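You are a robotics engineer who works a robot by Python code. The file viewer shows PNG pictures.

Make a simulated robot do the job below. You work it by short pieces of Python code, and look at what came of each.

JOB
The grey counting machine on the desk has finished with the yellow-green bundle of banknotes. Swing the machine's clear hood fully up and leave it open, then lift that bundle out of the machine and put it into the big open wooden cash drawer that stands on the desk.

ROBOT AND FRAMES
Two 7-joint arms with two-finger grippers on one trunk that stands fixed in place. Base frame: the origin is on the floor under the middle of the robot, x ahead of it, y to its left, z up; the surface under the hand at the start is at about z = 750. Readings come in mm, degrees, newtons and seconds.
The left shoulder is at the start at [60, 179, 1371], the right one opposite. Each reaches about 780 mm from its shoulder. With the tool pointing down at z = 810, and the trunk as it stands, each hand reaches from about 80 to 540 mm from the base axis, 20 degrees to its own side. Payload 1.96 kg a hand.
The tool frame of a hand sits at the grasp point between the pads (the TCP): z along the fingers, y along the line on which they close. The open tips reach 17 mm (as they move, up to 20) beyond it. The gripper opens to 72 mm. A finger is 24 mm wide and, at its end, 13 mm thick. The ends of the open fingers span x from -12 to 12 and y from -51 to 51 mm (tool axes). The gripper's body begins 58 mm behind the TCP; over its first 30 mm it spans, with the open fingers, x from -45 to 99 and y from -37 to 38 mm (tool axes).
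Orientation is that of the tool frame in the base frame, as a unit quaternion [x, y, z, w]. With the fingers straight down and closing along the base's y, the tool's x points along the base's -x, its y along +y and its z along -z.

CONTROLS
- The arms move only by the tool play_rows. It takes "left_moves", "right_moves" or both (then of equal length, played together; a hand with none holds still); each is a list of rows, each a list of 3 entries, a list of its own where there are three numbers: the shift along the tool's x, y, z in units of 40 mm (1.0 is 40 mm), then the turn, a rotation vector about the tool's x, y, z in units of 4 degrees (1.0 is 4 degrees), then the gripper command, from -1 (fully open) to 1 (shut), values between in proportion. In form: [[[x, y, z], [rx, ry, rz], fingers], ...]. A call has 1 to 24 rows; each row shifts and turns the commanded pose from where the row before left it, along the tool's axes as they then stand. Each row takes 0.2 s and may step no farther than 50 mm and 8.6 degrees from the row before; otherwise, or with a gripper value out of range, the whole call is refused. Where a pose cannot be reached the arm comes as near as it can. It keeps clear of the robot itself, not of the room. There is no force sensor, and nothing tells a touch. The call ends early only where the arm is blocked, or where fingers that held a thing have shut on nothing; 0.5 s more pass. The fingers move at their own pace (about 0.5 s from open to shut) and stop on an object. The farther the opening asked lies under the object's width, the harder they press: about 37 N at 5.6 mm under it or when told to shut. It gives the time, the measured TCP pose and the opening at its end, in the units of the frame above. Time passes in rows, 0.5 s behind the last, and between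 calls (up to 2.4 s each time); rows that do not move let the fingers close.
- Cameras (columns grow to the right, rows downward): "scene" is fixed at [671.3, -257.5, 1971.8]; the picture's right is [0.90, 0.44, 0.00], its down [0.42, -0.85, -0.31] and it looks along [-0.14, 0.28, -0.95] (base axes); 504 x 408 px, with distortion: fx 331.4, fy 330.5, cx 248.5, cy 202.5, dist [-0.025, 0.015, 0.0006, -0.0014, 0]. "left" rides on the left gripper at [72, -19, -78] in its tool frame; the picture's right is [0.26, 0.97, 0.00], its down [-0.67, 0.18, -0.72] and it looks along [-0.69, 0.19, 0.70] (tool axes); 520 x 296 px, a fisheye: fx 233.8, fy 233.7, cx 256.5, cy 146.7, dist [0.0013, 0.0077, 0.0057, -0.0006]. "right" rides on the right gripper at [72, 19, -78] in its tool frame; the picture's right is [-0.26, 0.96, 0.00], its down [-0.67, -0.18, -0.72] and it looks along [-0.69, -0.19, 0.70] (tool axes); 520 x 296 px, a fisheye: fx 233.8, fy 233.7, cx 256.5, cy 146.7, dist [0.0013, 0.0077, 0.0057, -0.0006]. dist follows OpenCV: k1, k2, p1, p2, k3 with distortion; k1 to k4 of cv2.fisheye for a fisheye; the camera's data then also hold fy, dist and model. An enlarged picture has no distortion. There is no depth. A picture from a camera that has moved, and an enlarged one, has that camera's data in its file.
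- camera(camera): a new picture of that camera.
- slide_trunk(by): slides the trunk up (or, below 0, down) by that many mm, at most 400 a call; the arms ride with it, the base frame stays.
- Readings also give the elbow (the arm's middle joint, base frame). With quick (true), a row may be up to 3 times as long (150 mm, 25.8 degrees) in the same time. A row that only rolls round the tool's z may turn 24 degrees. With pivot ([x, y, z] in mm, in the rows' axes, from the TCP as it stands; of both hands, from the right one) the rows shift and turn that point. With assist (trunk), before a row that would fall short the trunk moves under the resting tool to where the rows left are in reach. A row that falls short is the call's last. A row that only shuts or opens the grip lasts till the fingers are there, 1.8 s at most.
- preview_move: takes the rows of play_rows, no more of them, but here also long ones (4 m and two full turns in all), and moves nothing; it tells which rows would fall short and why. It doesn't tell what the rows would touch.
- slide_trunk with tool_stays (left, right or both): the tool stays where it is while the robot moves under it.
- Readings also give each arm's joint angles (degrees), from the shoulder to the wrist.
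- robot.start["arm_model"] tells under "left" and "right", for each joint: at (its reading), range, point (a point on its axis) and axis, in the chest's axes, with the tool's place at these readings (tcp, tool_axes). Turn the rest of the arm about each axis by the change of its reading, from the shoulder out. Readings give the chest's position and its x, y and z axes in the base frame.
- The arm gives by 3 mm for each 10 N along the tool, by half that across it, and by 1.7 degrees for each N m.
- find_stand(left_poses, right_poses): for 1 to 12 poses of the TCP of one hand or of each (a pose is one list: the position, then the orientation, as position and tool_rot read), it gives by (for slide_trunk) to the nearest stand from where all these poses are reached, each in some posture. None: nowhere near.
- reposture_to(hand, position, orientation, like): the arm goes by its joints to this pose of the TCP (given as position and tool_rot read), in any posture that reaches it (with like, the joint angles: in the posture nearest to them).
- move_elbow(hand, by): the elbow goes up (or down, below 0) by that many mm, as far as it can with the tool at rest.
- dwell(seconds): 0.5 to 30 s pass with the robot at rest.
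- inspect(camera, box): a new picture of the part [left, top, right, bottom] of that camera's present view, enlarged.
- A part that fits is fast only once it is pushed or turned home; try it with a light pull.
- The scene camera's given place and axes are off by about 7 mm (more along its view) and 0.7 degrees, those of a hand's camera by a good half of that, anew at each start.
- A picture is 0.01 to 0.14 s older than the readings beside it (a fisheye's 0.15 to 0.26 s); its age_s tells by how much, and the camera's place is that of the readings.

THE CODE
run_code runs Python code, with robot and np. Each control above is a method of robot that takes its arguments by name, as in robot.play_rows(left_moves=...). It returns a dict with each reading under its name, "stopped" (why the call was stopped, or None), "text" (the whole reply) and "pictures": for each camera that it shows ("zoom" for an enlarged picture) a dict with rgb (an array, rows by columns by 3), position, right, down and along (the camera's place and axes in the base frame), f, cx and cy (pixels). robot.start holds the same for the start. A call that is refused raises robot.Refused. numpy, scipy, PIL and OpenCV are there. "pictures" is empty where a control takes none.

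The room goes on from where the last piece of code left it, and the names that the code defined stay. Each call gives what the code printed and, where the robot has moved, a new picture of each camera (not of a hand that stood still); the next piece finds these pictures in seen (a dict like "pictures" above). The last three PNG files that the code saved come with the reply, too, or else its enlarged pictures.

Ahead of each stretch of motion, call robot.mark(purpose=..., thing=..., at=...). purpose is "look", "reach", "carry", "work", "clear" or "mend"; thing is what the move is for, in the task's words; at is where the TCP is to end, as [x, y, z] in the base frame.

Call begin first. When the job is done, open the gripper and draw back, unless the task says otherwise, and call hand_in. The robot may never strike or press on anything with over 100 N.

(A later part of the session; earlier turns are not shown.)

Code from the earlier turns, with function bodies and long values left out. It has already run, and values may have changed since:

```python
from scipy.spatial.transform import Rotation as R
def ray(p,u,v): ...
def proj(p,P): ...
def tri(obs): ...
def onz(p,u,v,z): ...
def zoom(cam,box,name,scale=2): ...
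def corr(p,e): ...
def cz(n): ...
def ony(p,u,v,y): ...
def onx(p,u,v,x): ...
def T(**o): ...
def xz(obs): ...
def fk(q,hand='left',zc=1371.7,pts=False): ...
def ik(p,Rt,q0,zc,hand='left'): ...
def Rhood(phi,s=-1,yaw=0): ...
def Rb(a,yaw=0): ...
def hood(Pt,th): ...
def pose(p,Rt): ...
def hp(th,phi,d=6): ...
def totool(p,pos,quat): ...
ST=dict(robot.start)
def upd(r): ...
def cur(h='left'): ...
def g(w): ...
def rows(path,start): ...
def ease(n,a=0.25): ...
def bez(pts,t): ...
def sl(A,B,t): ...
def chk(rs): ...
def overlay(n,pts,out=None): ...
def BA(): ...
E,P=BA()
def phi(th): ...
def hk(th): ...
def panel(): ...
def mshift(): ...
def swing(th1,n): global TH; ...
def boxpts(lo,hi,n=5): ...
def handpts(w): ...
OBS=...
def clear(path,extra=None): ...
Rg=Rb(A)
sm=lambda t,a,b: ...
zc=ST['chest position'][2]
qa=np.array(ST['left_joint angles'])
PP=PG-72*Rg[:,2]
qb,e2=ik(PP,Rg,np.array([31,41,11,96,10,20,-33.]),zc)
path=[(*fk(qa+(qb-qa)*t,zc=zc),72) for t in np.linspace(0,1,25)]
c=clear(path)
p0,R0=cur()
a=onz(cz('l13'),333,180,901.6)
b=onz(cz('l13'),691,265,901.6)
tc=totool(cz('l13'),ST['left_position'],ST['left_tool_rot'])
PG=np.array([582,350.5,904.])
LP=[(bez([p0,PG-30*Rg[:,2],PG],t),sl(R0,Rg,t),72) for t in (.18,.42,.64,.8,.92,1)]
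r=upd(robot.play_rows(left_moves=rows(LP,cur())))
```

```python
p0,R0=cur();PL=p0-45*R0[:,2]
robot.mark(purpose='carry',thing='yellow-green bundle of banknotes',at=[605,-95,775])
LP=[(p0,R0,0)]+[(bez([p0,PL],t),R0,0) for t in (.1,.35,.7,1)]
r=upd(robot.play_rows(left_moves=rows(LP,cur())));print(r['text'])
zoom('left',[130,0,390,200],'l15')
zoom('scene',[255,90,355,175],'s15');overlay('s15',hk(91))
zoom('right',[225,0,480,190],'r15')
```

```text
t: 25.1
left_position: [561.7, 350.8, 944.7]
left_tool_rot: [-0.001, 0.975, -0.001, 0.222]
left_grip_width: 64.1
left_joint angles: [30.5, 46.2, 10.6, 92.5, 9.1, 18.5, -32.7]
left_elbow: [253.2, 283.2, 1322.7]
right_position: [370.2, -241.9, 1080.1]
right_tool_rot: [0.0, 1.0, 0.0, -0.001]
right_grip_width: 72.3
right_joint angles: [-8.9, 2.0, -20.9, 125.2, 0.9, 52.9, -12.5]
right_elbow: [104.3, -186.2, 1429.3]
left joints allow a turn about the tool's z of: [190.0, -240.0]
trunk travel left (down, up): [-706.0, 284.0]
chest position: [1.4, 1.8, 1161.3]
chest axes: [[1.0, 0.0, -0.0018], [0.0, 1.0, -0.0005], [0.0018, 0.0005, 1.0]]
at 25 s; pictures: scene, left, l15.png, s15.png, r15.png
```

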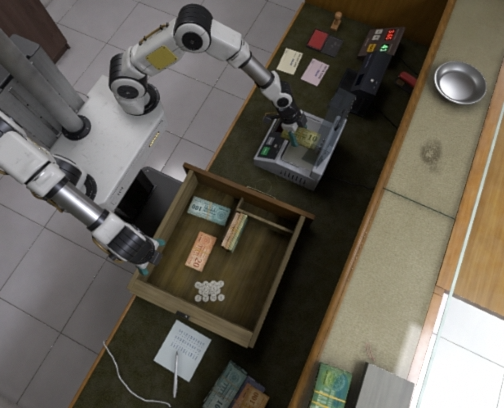

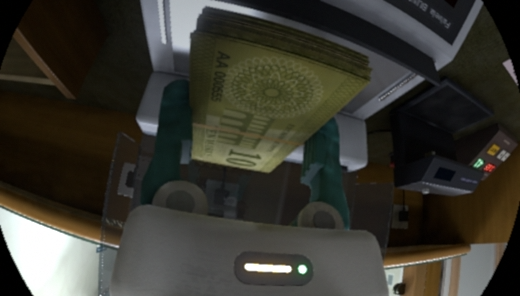

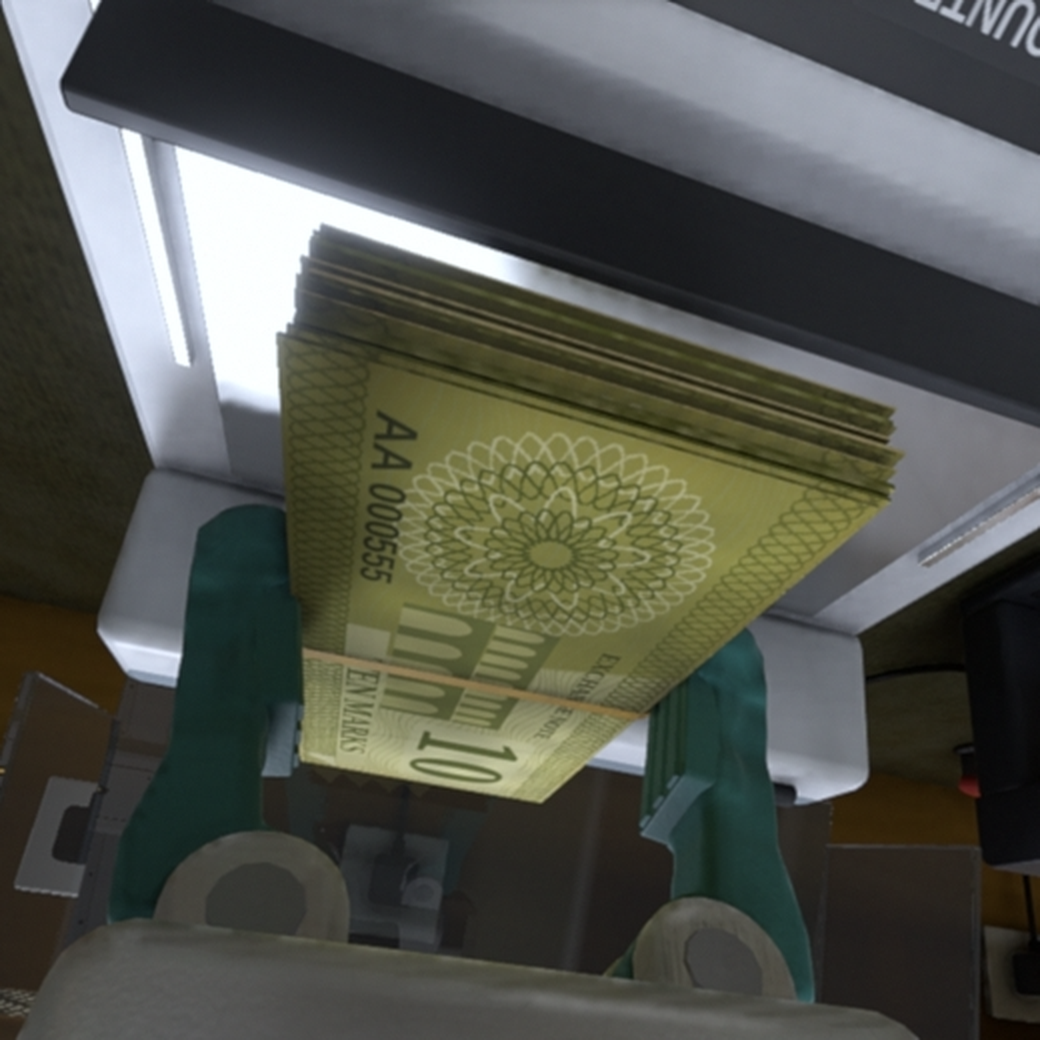

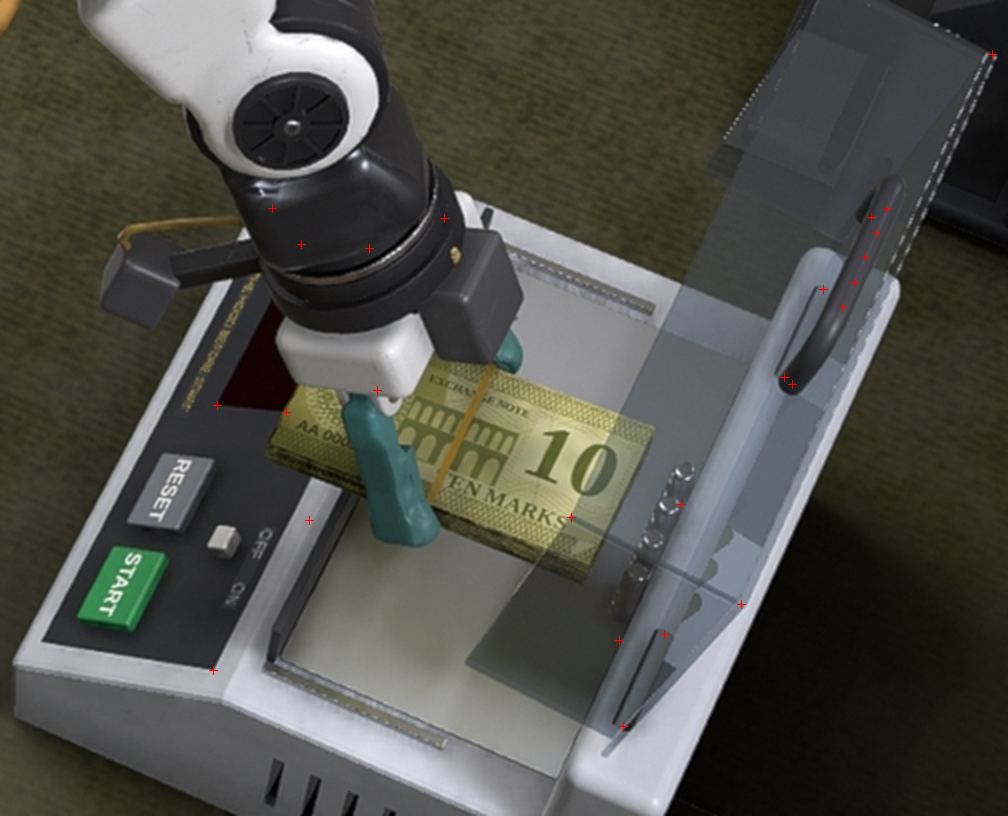

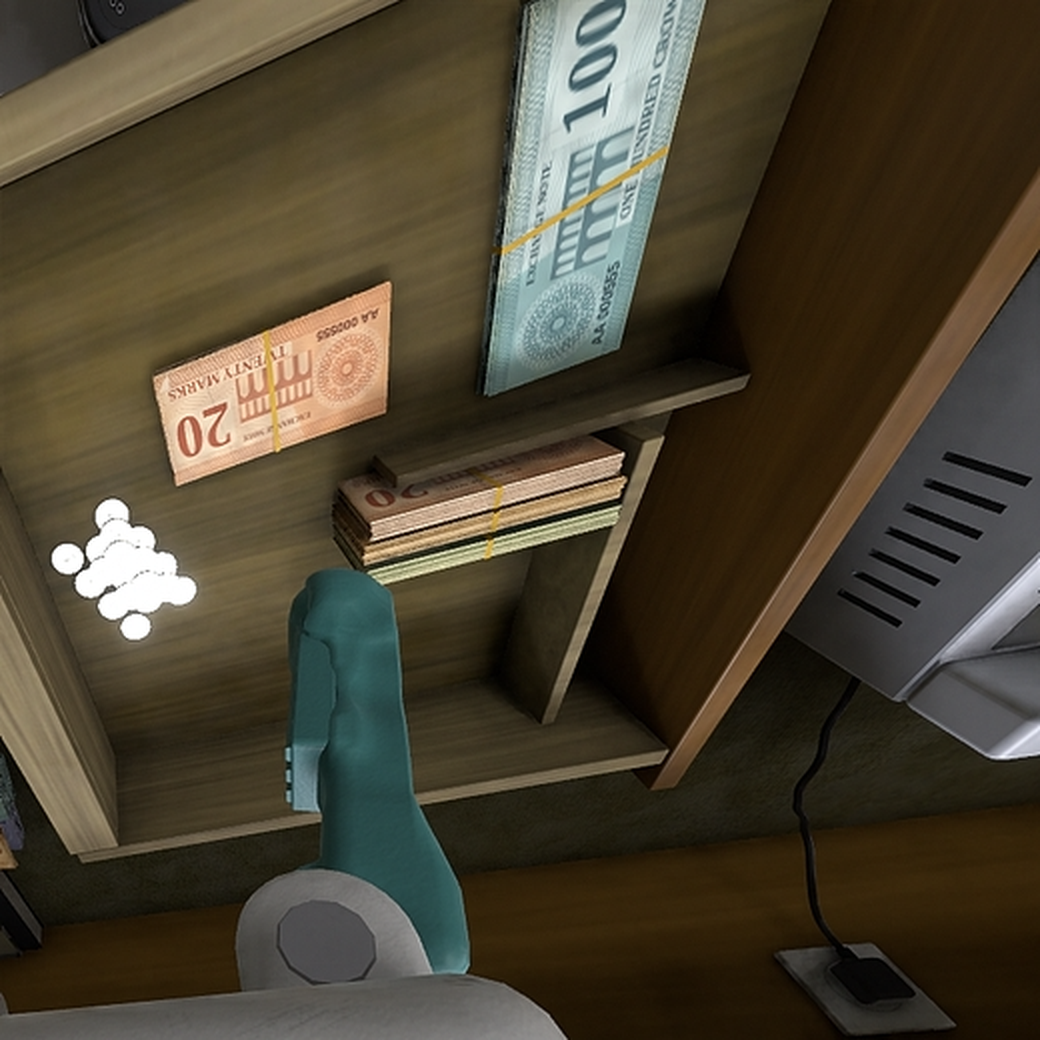

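```python
print('coin',T(s2=(487,579),r2=(477,611),r15=(135,627)),T(s2=(394,582),r2=(399,551),r15=(67,559),r7=(138,595)))
print('orange',T(s2=(409,473),r7=(239,514),r15=(177,486)),T(s2=(467,336),r7=(473,432),r15=(386,413)))
print('div far end',T(r7=(813,812),r15=(542,724),s2=(777,318)),T(r7=(829,809),r15=(554,722)))
print('div near',T(r7=(735,497),r15=(646,441)))
print('stand',T(r7=(471,657),r15=(383,585),s2=(530,392)),T(r7=(747,586),r15=(617,523),s2=(594,244)))
print('rim',T(r7=(937,856),r15=(667,750),s2=(812,248)),T(r15=(118,846),s2=(616,724)))
for z in (752,755,758): print(z,'floor edge',onz(cz('r15'),500,678,z),onz(cz('r15'),115,755,z),onz(cz('r7'),790,738,z),onz(cz('r7'),410,810,z))
print('floor corner',T(r15=(714,318),r7=(848,368)), 'post',T(r15=(374,457),r7=(488,479)))
print('held',T(l15=(277,333),s15=(268,444)),T(l15=(303,760),s15=(590,557)),T(l15=(543,802),s15=(654,427)))
```

```text
coin (array([ 555.4, -253.9,  760.4]), [0.5, 0.5, 0.7]) (array([ 484.5, -291.2,  761.2]), [0.5, 1.0, 0.7, 0.4])
orange (array([ 452.5, -204.9,  766.6]), [0.6, 0.7, 0.7]) (array([442.1, -74.7, 767.7]), [0.1, 0.3, 0.2])
div far end (array([686. ,  47.2, 826.4]), [1.2, 1.0, 0.8]) (array([684.1,  55.4, 827.5]), [0.3, 0.3])
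div near (array([471.4,  38.6, 826.1]), [0.4, 0.4])
stand (array([521.2, -98. , 832.4]), [1.7, 7.2, 6.4]) (array([515. ,  37. , 830.3]), [1.0, 0.9, 0.9])
rim (array([687.5, 106.3, 869. ]), [0.2, 1.4, 1.5]) (array([ 702.2, -305. ,  869.1]), [0.3, 0.3])
752 floor edge [698.9  55.1 752. ] [ 706.8 -304.6  752. ] [698.9  40.  752. ] [ 702.2 -232.   752. ]
755 floor edge [695.9  53.1 755. ] [ 703.8 -304.   755. ] [695.8  40.1 755. ] [ 699.1 -230.   755. ]
758 floor edge [693.  51. 758.] [ 700.8 -303.4  758. ] [692.7  40.1 758. ] [ 695.9 -227.9  758. ]
floor corner (array([446.3,  94.4, 772.5]), [7.7, 7.7]) post (array([468. , -78.1, 764.2]), [0.2, 0.2])
held (array([508.6, 317.8, 938.9]), [0.1, 0.1]) (array([632.2, 320.8, 946.1]), [1.4, 1.4]) (array([633.2, 381.7, 945.2]), [0.2, 0.2])
at 25 s; pictures: none, as the robot has not moved
```

```python
print('stand -y end',T(r7=(444,583),r15=(370,523),s2=(488,367)),T(r7=(471,657),r15=(383,585)),onz(cz('r15'),333,506,759),onz(cz('r15'),333,540,759),onz(cz('s2'),530,400,759))
print('coins',[onz(cz('r15'),*uv,760) for uv in [(199,590),(185,605),(178,563),(153,533),(128,510),(150,635)]])
p0,R0=cur()
Rbu=R.from_euler('y',-3.2,degrees=True).as_matrix()
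BU=(boxpts([-54,-32,-17],[72,32,-2.8],7)@Rbu.T)@R0
OBS.update({'stand':([465,-104,750],[524,100,832]),'div':([470,38,750],[690,58,828]),'coins':([450,-300,750],[572,-204,766]),'orange':([376,-212,750],[454,-72,769]),'dfront':([225,92,750],[735,128,873]),'dfar':([690,-360,750],[720,110,871])})
out=[]
for x in range(540,625,10):
  for y in range(-165,-75,7):
    for yaw in range(-90,31,10):
        pp=np.array([x,y,780.]);Rp=Rb(24,yaw);w=pp-188*Rp[:,2]
        if np.hypot(w[0]-60,w[1]-179)>562: continue
        c=clear([(pp,Rp,72)],np.vstack([handpts(72),BU]));out.append((min((v[0],k) for k,v in c.items()),x,y,yaw,round(np.hypot(w[0]-60,w[1]-179))))
out.sort(reverse=True)
for o in out[:22]:
    print(o,[(zz,)+tuple(np.round(v).tolist() for v in ik(np.array([o[1],o[2],780.]),Rb(24,o[3]),np.array([-25,80,5,50,0,35,0.]),zz)) for zz in (1100,)])
```

```text
stand -y end (array([481.6, -98.7, 823.2]), [0.9, 0.5, 0.4]) (array([512.9, -94.9, 842.2]), [0.2, 0.2]) [ 496.5 -100.6  759. ] [521.9 -99.4 759. ] [ 518.6 -100.3  759. ]
coins [array([ 536.3, -198.6,  760. ]), array([ 546.6, -210.9,  760. ]), array([ 510. , -211.2,  760. ]), array([ 482.6, -225.3,  760. ]), array([ 461.9, -239.4,  760. ]), array([ 567. , -242.9,  760. ])]
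((13.2, 'stand'), 600, -123, 0, 553) [(1100, [-38.0, 85.0, -14.0, 39.0, -2.0, 38.0, 40.0], 0.0)]
((13.2, 'stand'), 600, -130, 0, 557) [(1100, [-38.0, 87.0, -13.0, 35.0, -3.0, 40.0, 41.0], 0.0)]
((13.2, 'stand'), 600, -137, 0, 561) [(1100, [-38.0, 89.0, -12.0, 31.0, -4.0, 42.0, 42.0], 0.0)]
((13.1, 'stand'), 590, -144, 0, 557) [(1100, [-40.0, 87.0, -14.0, 35.0, -3.0, 40.0, 43.0], 0.0)]
((13.1, 'dfar'), 600, -109, 10, 554) [(1100, [-39.0, 85.0, -17.0, 38.0, -2.0, 41.0, 51.0], 0.0)]
((13.1, 'dfar'), 600, -116, 10, 558) [(1100, [-39.0, 87.0, -16.0, 34.0, -3.0, 43.0, 52.0], 0.0)]
((13.1, 'dfar'), 600, -123, 10, 562) [(1100, [-38.0, 89.0, -15.0, 30.0, -5.0, 45.0, 53.0], 0.0)]
((13.1, 'dfar'), 600, -144, -10, 558) [(1100, [-37.0, 87.0, -9.0, 34.0, -3.0, 38.0, 30.0], 0.0)]
((12.2, 'stand'), 600, -102, 10, 550) [(1100, [-39.0, 84.0, -18.0, 41.0, -1.0, 39.0, 50.0], 0.0)]
((12.2, 'stand'), 590, -137, 0, 553) [(1100, [-40.0, 85.0, -14.0, 39.0, -2.0, 38.0, 43.0], 0.0)]
((12.1, 'stand'), 590, -123, 0, 545) [(1100, [-40.0, 82.0, -15.0, 45.0, -0.0, 35.0, 41.0], 0.0)]
((12.1, 'stand'), 590, -130, 0, 549) [(1100, [-40.0, 83.0, -15.0, 42.0, -1.0, 36.0, 42.0], 0.0)]
((12.0, 'stand'), 600, -116, 0, 549) [(1100, [-38.0, 83.0, -14.0, 42.0, -1.0, 36.0, 40.0], 0.0)]
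((12.0, 'stand'), 590, -116, 0, 541) [(1100, [-40.0, 81.0, -16.0, 48.0, 1.0, 33.0, 40.0], 0.0)]
((11.7, 'coins'), 570, -144, 20, 560) [(1100, [-44.0, 89.0, -18.0, 32.0, -5.0, 49.0, 68.0], 0.0)]
((11.3, 'dfar'), 600, -81, 30, 560) [(1100, [-38.0, 89.0, -20.0, 32.0, -4.0, 50.0, 71.0], 0.0)]
((11.3, 'coins'), 590, -144, -10, 550) [(1100, [-38.0, 83.0, -10.0, 41.0, -2.0, 34.0, 30.0], 0.0)]
((11.0, 'dfar'), 600, -88, 20, 552) [(1100, [-39.0, 85.0, -20.0, 39.0, -1.0, 43.0, 61.0], 0.0)]
((11.0, 'dfar'), 600, -95, 20, 556) [(1100, [-39.0, 87.0, -19.0, 36.0, -2.0, 45.0, 62.0], 0.0)]
((11.0, 'dfar'), 600, -102, 20, 560) [(1100, [-39.0, 89.0, -18.0, 32.0, -4.0, 47.0, 62.0], 0.0)]
((10.9, 'stand'), 590, -137, -10, 546) [(1100, [-38.0, 82.0, -11.0, 44.0, -1.0, 33.0, 29.0], 0.0)]
((10.4, 'coins'), 590, -151, 0, 561) [(1100, [-40.0, 89.0, -13.0, 31.0, -4.0, 42.0, 44.0], 0.0)]
at 25 s; pictures: none, as the robot has not moved
```

```python
PD=np.array([593,-139,780.]);Rp=Rb(23,0);PA=PD+[0,0,135]
LP=[(bez([p0,p0+[-110,0,50],[500,100,990],PA+[-10,5,60],PA],t),sl(R0,Rp,t),0) for t in ease(20)]
lr=rows(LP,cur());chk(lr)
allp=np.vstack([handpts(66),BU]);print(clear(LP,allp),clear([(PD+[0,0,h],Rp,0) for h in (100,60,30,0)],allp))
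t=robot.preview_move(left_moves=lr)['text'];print(t);assert 'every row' in t
assert min(v[0] for v in clear(LP,allp).values())>20
robot.mark(purpose='carry',thing='yellow-green bundle of banknotes',at=PD.tolist())
r=upd(robot.play_rows(left_moves=lr));print(r['text'])
if r['stopped'] is None and np.linalg.norm(cur()[0]-PA)<5:
    r=upd(robot.slide_trunk(by=-75));print(r['text'])
    print(robot.preview_move(left_moves=rows([(PD,Rp,0)],cur()))['text'])
zoom('scene',[160,200,290,320],'s16');zoom('right',[300,20,480,200],'r16');zoom('left',[100,0,460,220],'l16')
```

```text
20 max mm 46.5 max deg 0.2
{'hoodfront': (54.8, 0), 'hoodtop': (38.9, 0), 'side-': (36.3, 4), 'deck': (55.7, 0), 'fence': (43.0, 0), 'rear': (33.8, 0), 'dfar': (37.2, 19)} {'dfar': (24.8, 3), 'stand': (14.4, 3), 'coins': (21.3, 3), 'orange': (38.9, 3)}
every row is in reach
t: 30.1
left_position: [592.3, -137.3, 912.7]
left_tool_rot: [0.004, 0.979, 0.002, 0.203]
left_grip_width: 64.1
left_joint angles: [-44.1, 72.9, -21.4, 49.2, 8.0, 40.9, 35.3]
left_elbow: [261.6, -0.2, 1206.9]
right_position: [369.1, -244.5, 1079.1]
right_tool_rot: [0.0, 1.0, 0.001, -0.001]
right_grip_width: 72.3
right_joint angles: [-8.9, 1.9, -20.9, 125.3, 0.9, 52.9, -12.5]
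right_elbow: [104.3, -186.2, 1429.3]
left joints allow a turn about the tool's z of: [230.0, -150.0]
trunk travel left (down, up): [-706.0, 284.0]
chest position: [1.5, -2.6, 1161.3]
chest axes: [[1.0, 0.0, -0.002], [0.0, 1.0, 0.0012], [0.002, -0.0012, 1.0]]
t: 31.6
left_position: [592.4, -138.6, 838.9]
left_tool_rot: [0.003, 0.979, 0.002, 0.202]
left_grip_width: 64.1
left_joint angles: [-44.5, 73.1, -22.3, 48.9, 9.1, 41.2, 34.9]
left_elbow: [259.4, -1.6, 1136.5]
right_position: [369.6, -242.5, 1005.6]
right_tool_rot: [0.0, 1.0, 0.001, -0.001]
right_grip_width: 72.3
right_joint angles: [-9.0, 2.1, -21.0, 125.2, 0.9, 52.8, -12.5]
right_elbow: [100.4, -183.8, 1355.3]
trunk travel left (down, up): [-631.0, 359.0]
chest position: [1.1, -1.4, 1088.1]
chest axes: [[1.0, 0.0, -0.0019], [0.0, 1.0, 0.0011], [0.0019, -0.0011, 1.0]]
every row is in reach
at 32 s; pictures: scene, right, left, s16.png, r16.png, l16.png
```

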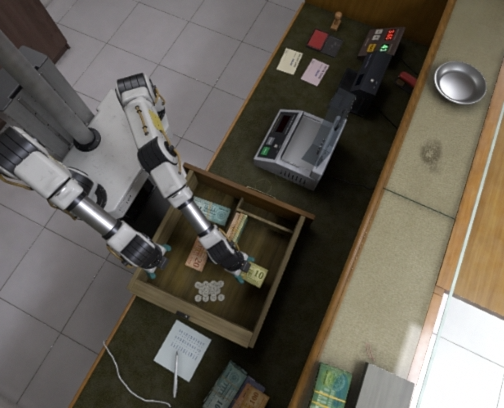

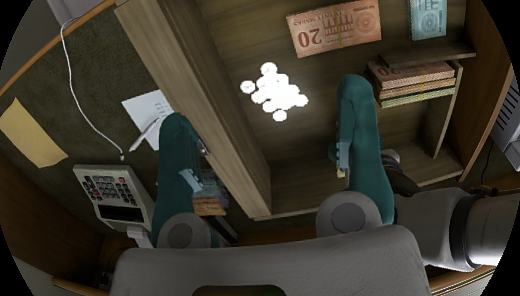

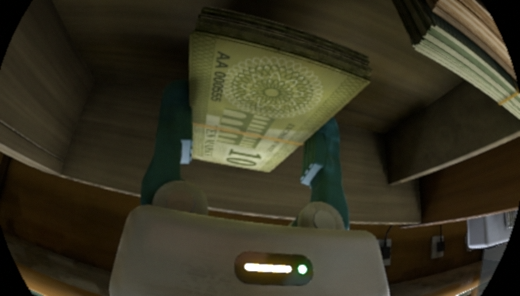

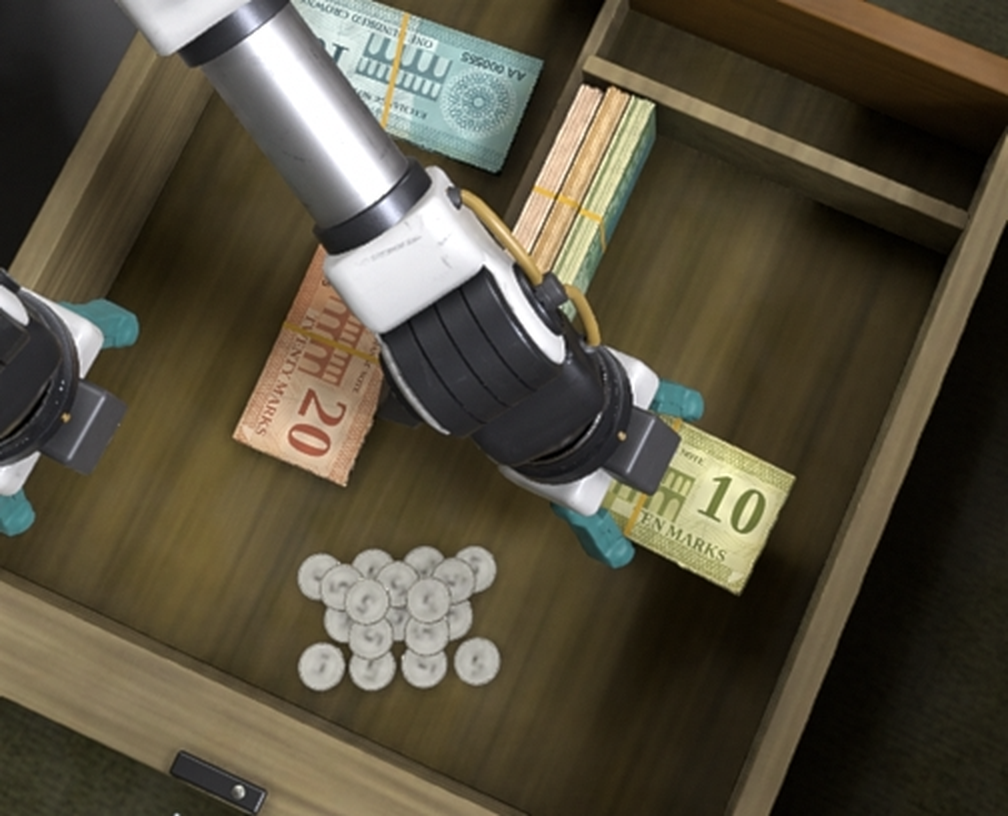

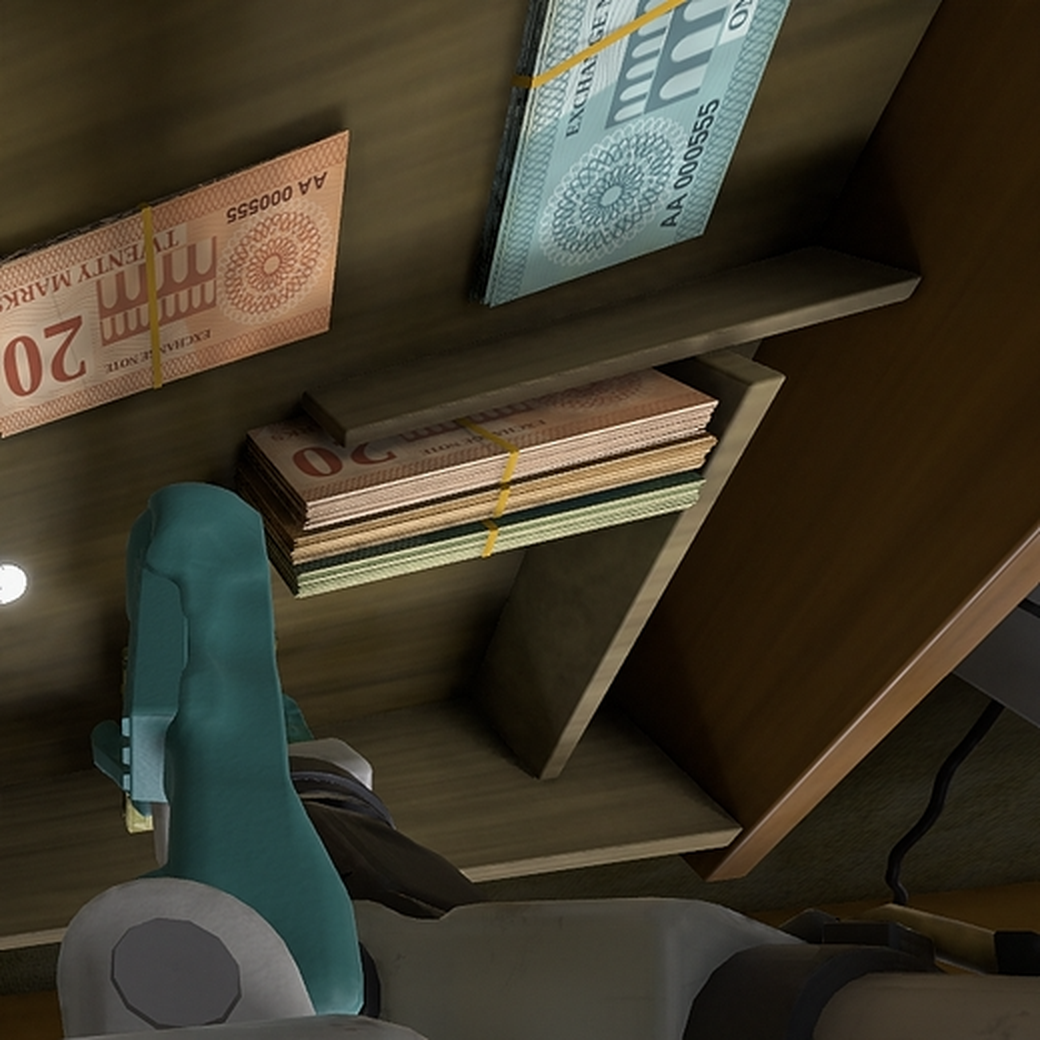

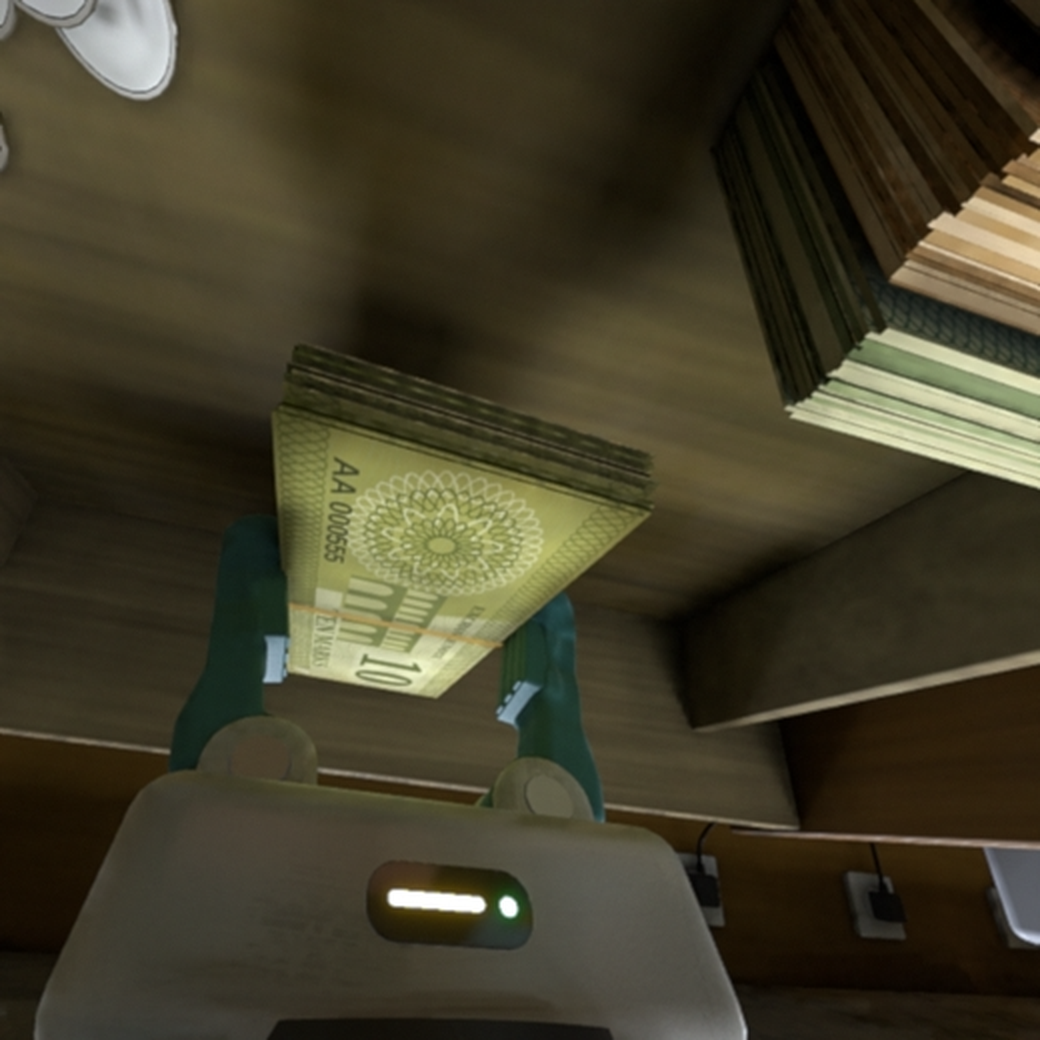

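```python
print('stand top',T(l16=(791,418),r16=(298,597)),'foot',T(l16=(712,148),s2=(530,400)))
print('coin',T(l16=(119,42),s16=(473,568),r16=(4,583)))
print('div',T(l16=(692,728),r16=(539,779)),T(l16=(680,618),r16=(470,695)))
print('post',T(r16=(303,393),r7=(488,479)))
```

```text
stand top (array([524.8, -97.7, 827.5]), [0.8, 0.8]) foot (array([ 520. , -101.9,  761.1]), [1.8, 1.8])
coin (array([ 534.4, -213.1,  764.3]), [2.9, 1.5, 1.9])
div (array([697.6,  53.8, 820.6]), [0.2, 0.2]) (array([701.6,  58.8, 748.1]), [1.2, 1.2])
post (array([469.1, -78.5, 763.4]), [0.8, 0.8])
at 32 s; pictures: none, as the robot has not moved
```

```python
p0,R0=cur();PD=np.array([595,-140,780.5])
robot.mark(purpose='carry',thing='yellow-green bundle of banknotes',at=PD.tolist())
LP=[(bez([p0,PD],t),sl(R0,Rp,t),0) for t in (.2,.48,.72,.88,.96,1)]
r=upd(robot.play_rows(left_moves=rows(LP,cur())));print(r['text'])
zoom('left',[100,0,460,220],'l17')
if r['stopped'] is None and cur()[0][2]<786:
    robot.mark(purpose='clear',thing='yellow-green bundle of banknotes',at=[540,-70,980])
    r=upd(robot.play_rows(left_moves=[[[0,0,0],[0,0,0],-1]]));print(r['left_position'],r['left_grip_width'])
zoom('scene',[160,200,290,320],'s18');zoom('left',[100,0,460,220],'l18')
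```

```text
t: 33.1
left_position: [595.1, -140.8, 779.6]
left_tool_rot: [-0.001, 0.98, -0.002, 0.2]
left_grip_width: 64.1
left_joint angles: [-42.2, 84.4, -21.7, 38.1, 9.4, 40.7, 37.4]
left_elbow: [271.3, 5.5, 1079.4]
right_position: [369.8, -242.6, 1005.3]
right_tool_rot: [0.0, 1.0, 0.001, -0.001]
right_grip_width: 72.3
right_joint angles: [-9.0, 2.1, -21.0, 125.2, 0.9, 52.7, -12.5]
right_elbow: [100.4, -183.8, 1355.3]
left joints allow a turn about the tool's z of: [220.0, -140.0]
trunk travel left (down, up): [-631.0, 359.0]
chest position: [1.3, -1.5, 1088.1]
chest axes: [[1.0, 0.0, -0.002], [0.0, 1.0, 0.0012], [0.002, -0.0012, 1.0]]
[595.2, -140.5, 779.8] 72.0
at 34 s; pictures: scene, left, l17.png, s18.png, l18.png
```

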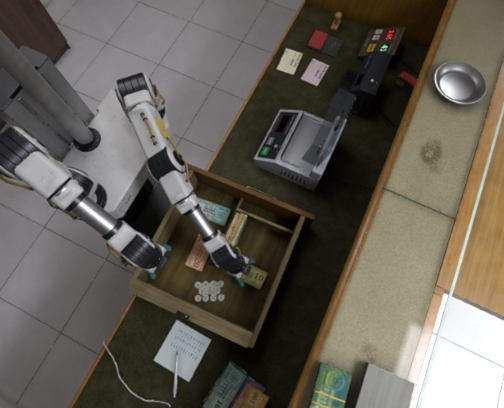

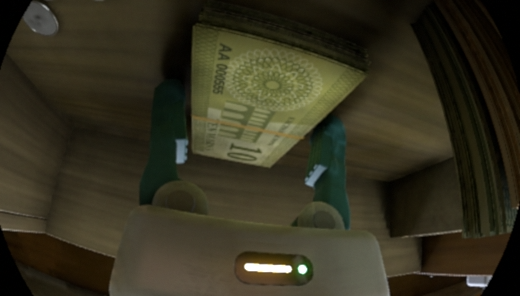

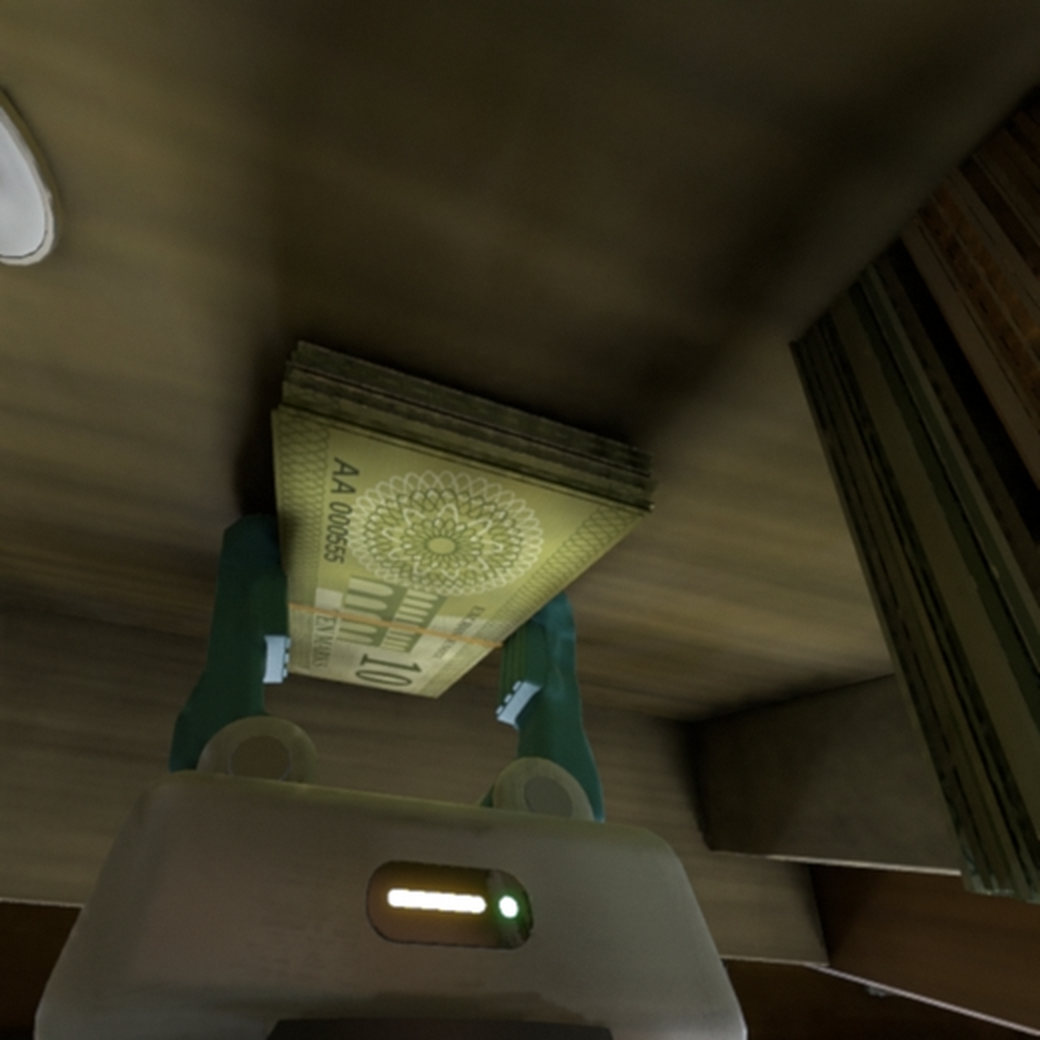

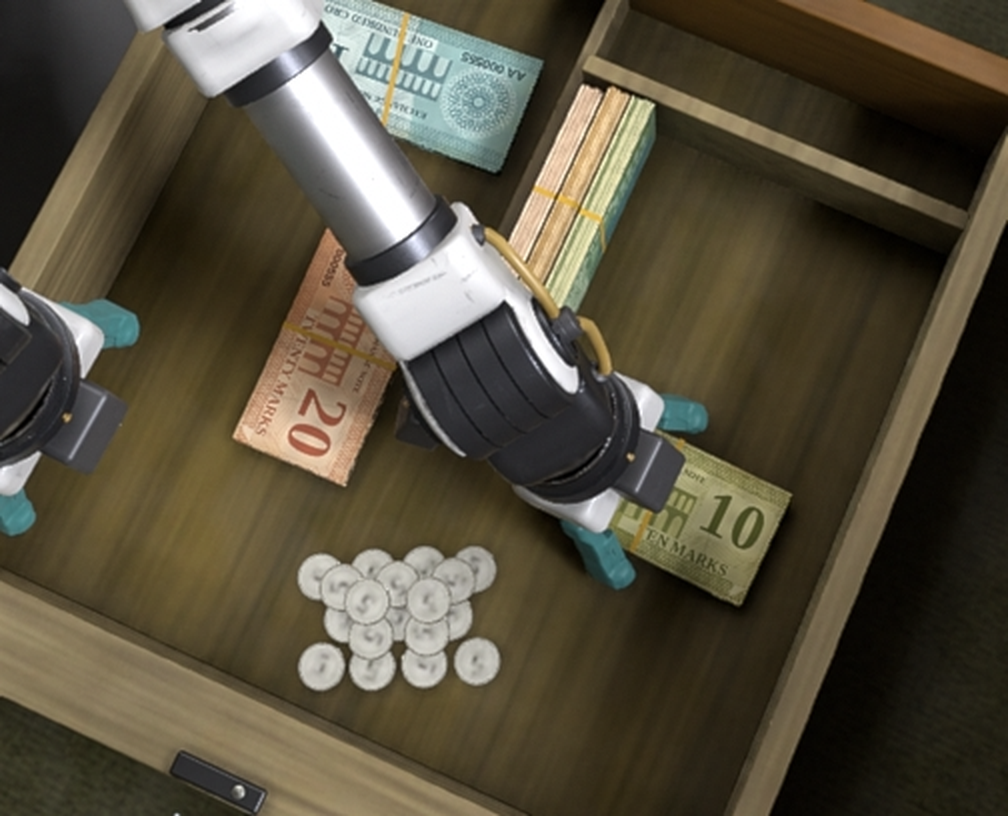

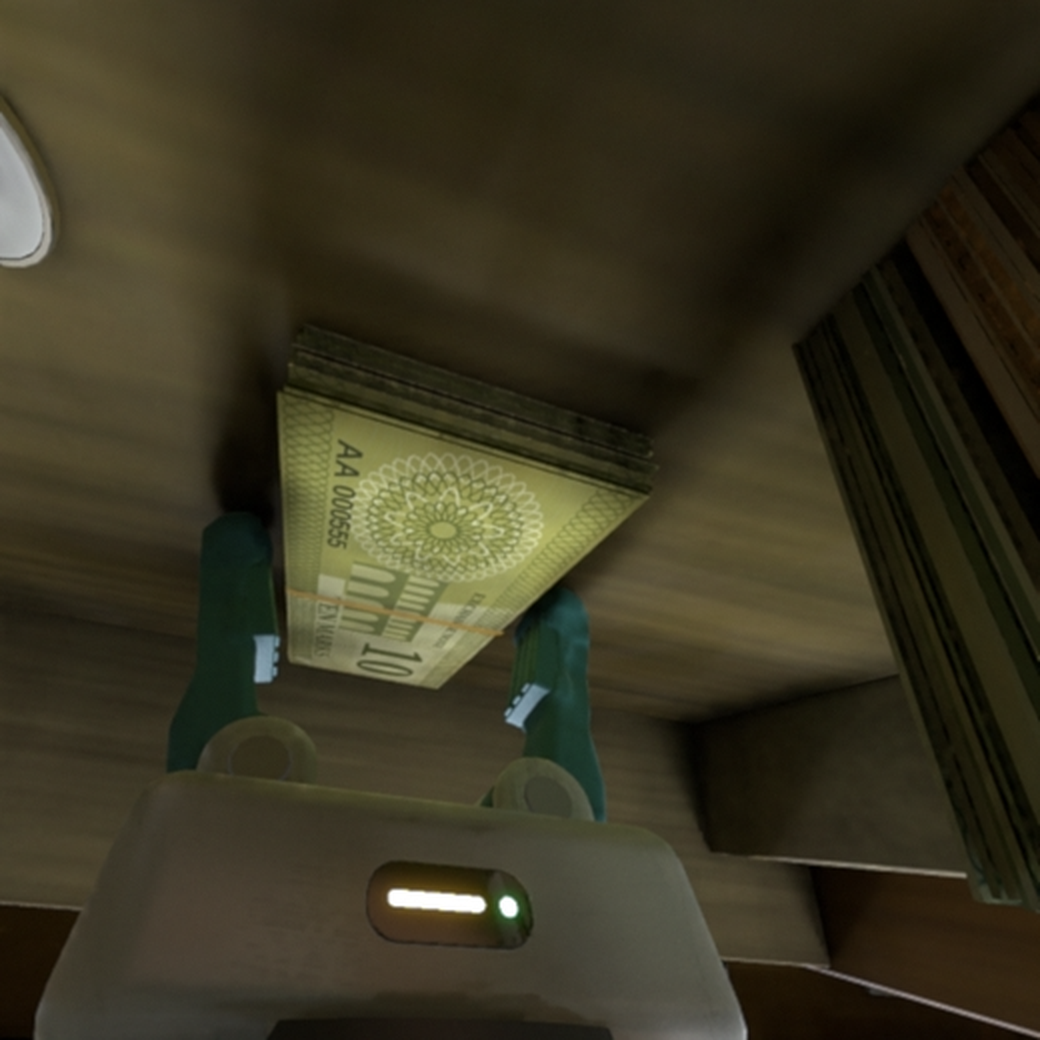

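```python
p0,R0=cur();PE=np.array([525,-30,970.])
robot.mark(purpose='clear',thing='yellow-green bundle of banknotes',at=PE.tolist())
LP=[(bez([p0,p0+[0,0,110],p0+[-15,10,160],PE],t),sl(R0,Rb(28),sm(t,.3,1)),72) for t in ease(10)]
lr=rows(LP,cur());chk(lr);c=clear(LP);print(c);assert min(v[0] for v in c.values())>14
t=robot.preview_move(left_moves=lr)['text'];print(t);assert 'every row' in t
r=upd(robot.play_rows(left_moves=lr));print(r['text']);print('machine shift',mshift())
zoom('scene',[115,155,335,355],'s19');overlay('s19',[P[k] for k in ['o1','o2','o3','o4','c1','c2','c3','c4','coin1','coin2','dr_f1','dr_f2','dr_b1']])
zoom('scene',[250,80,375,195],'s20');overlay('s20',hk(91))
zoom('right',[225,0,480,190],'r19')
```

```text
10 max mm 33.2 max deg 0.9
{'stand': (25.9, 0), 'coins': (24.0, 0), 'orange': (52.4, 0)}
every row is in reach
t: 36.8
left_position: [525.3, -29.1, 970.9]
left_tool_rot: [0.0, 0.971, 0.001, 0.24]
left_grip_width: 72.0
left_joint angles: [-51.6, 32.2, -28.2, 99.3, 1.9, 27.1, 28.8]
left_elbow: [177.9, 55.6, 1299.7]
right_position: [369.8, -242.3, 1005.2]
right_tool_rot: [0.0, 1.0, 0.0, -0.002]
right_grip_width: 72.3
right_joint angles: [-9.0, 2.3, -21.0, 125.1, 1.0, 52.8, -12.6]
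right_elbow: [103.0, -183.0, 1357.7]
left joints allow a turn about the tool's z of: [240.0, -180.0]
trunk travel left (down, up): [-631.0, 359.0]
chest position: [0.7, -1.0, 1088.1]
chest axes: [[1.0, 0.0, -0.0015], [0.0, 1.0, 0.0008], [0.0015, -0.0008, 1.0]]
machine shift [ 0.02 -0.06]
at 37 s; pictures: scene, left, s19.png, s20.png, r19.png
```

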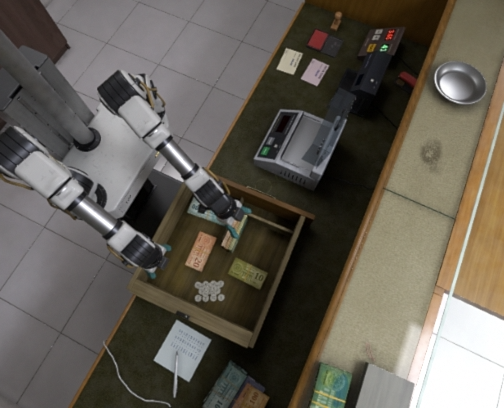

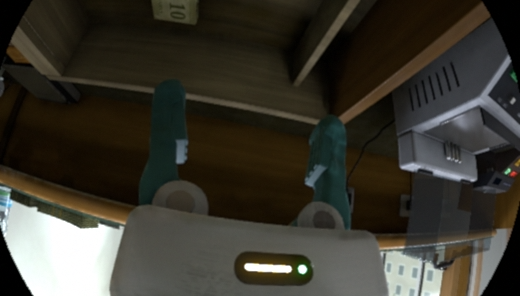

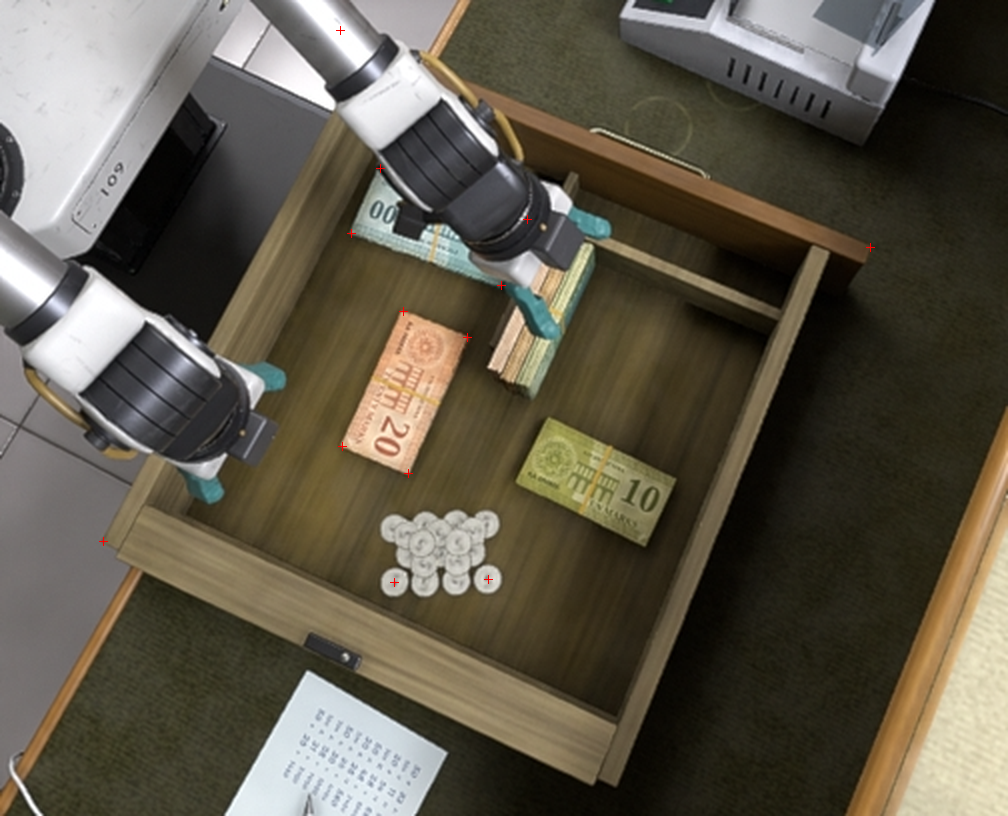

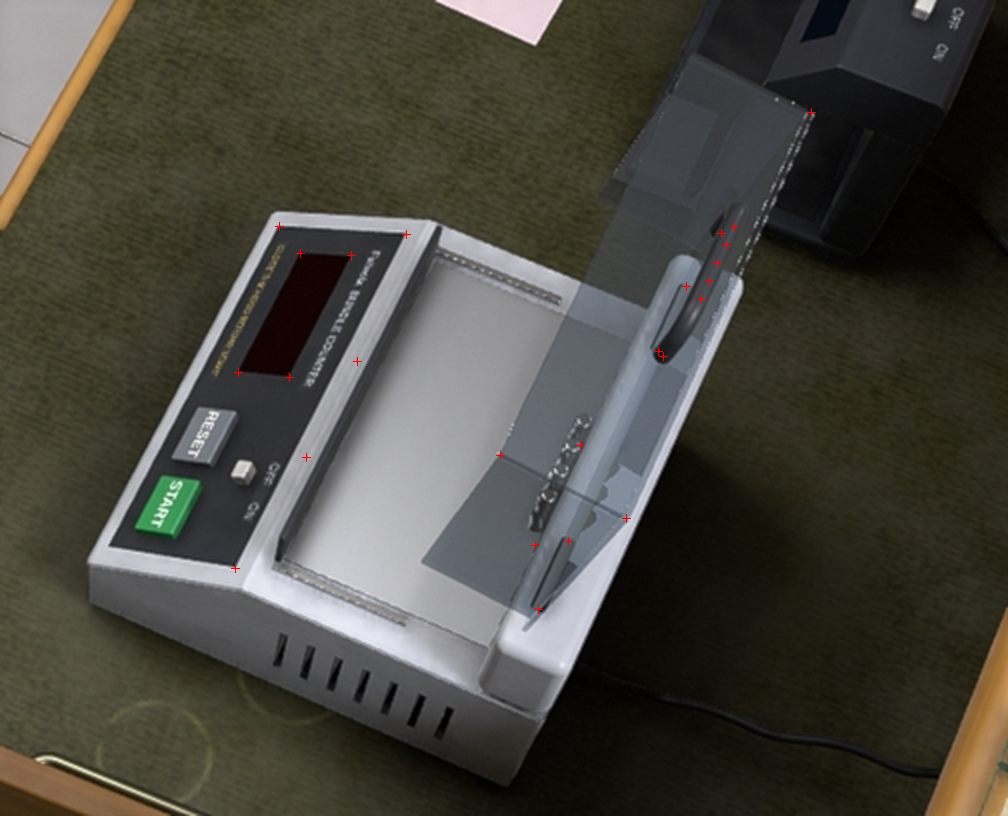

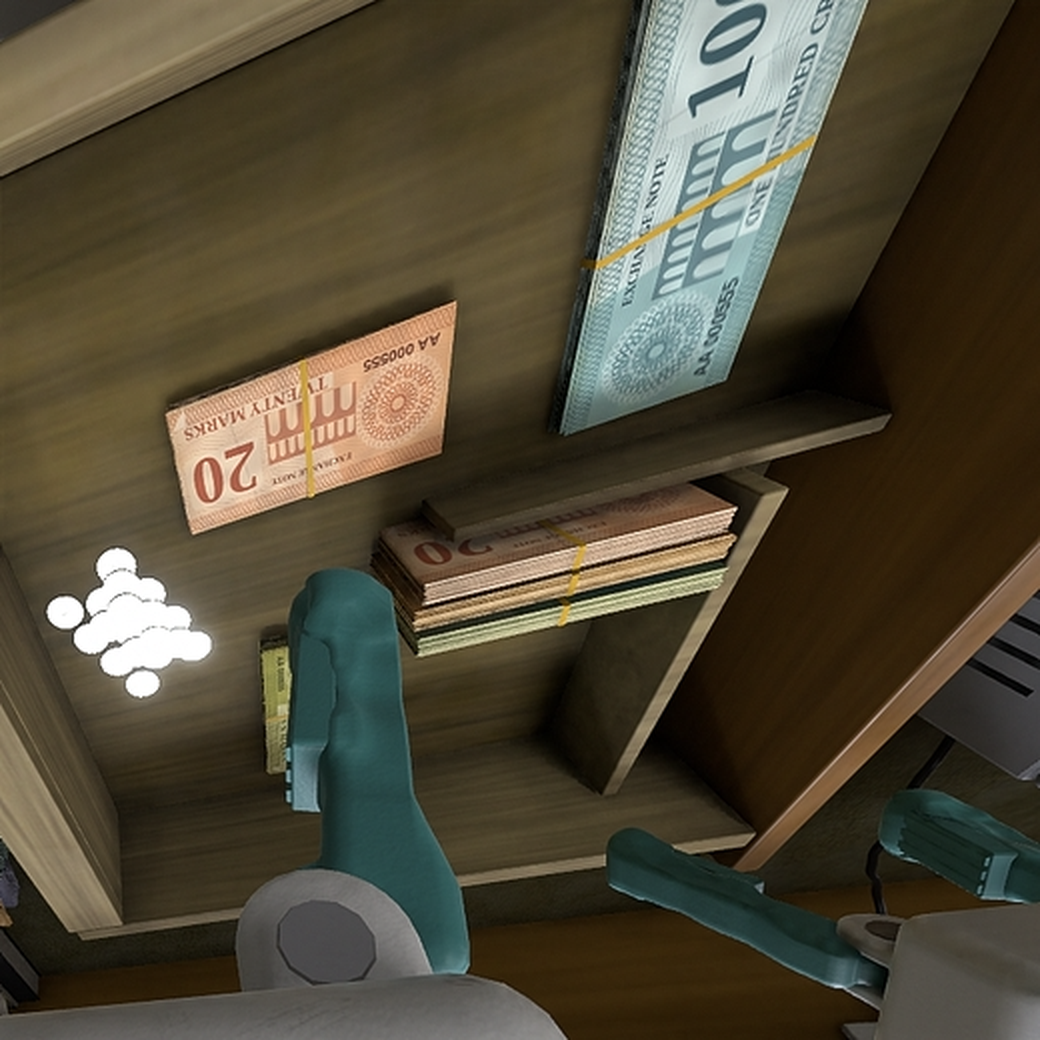

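Request:
hand_in()

```text
Handed in.
```

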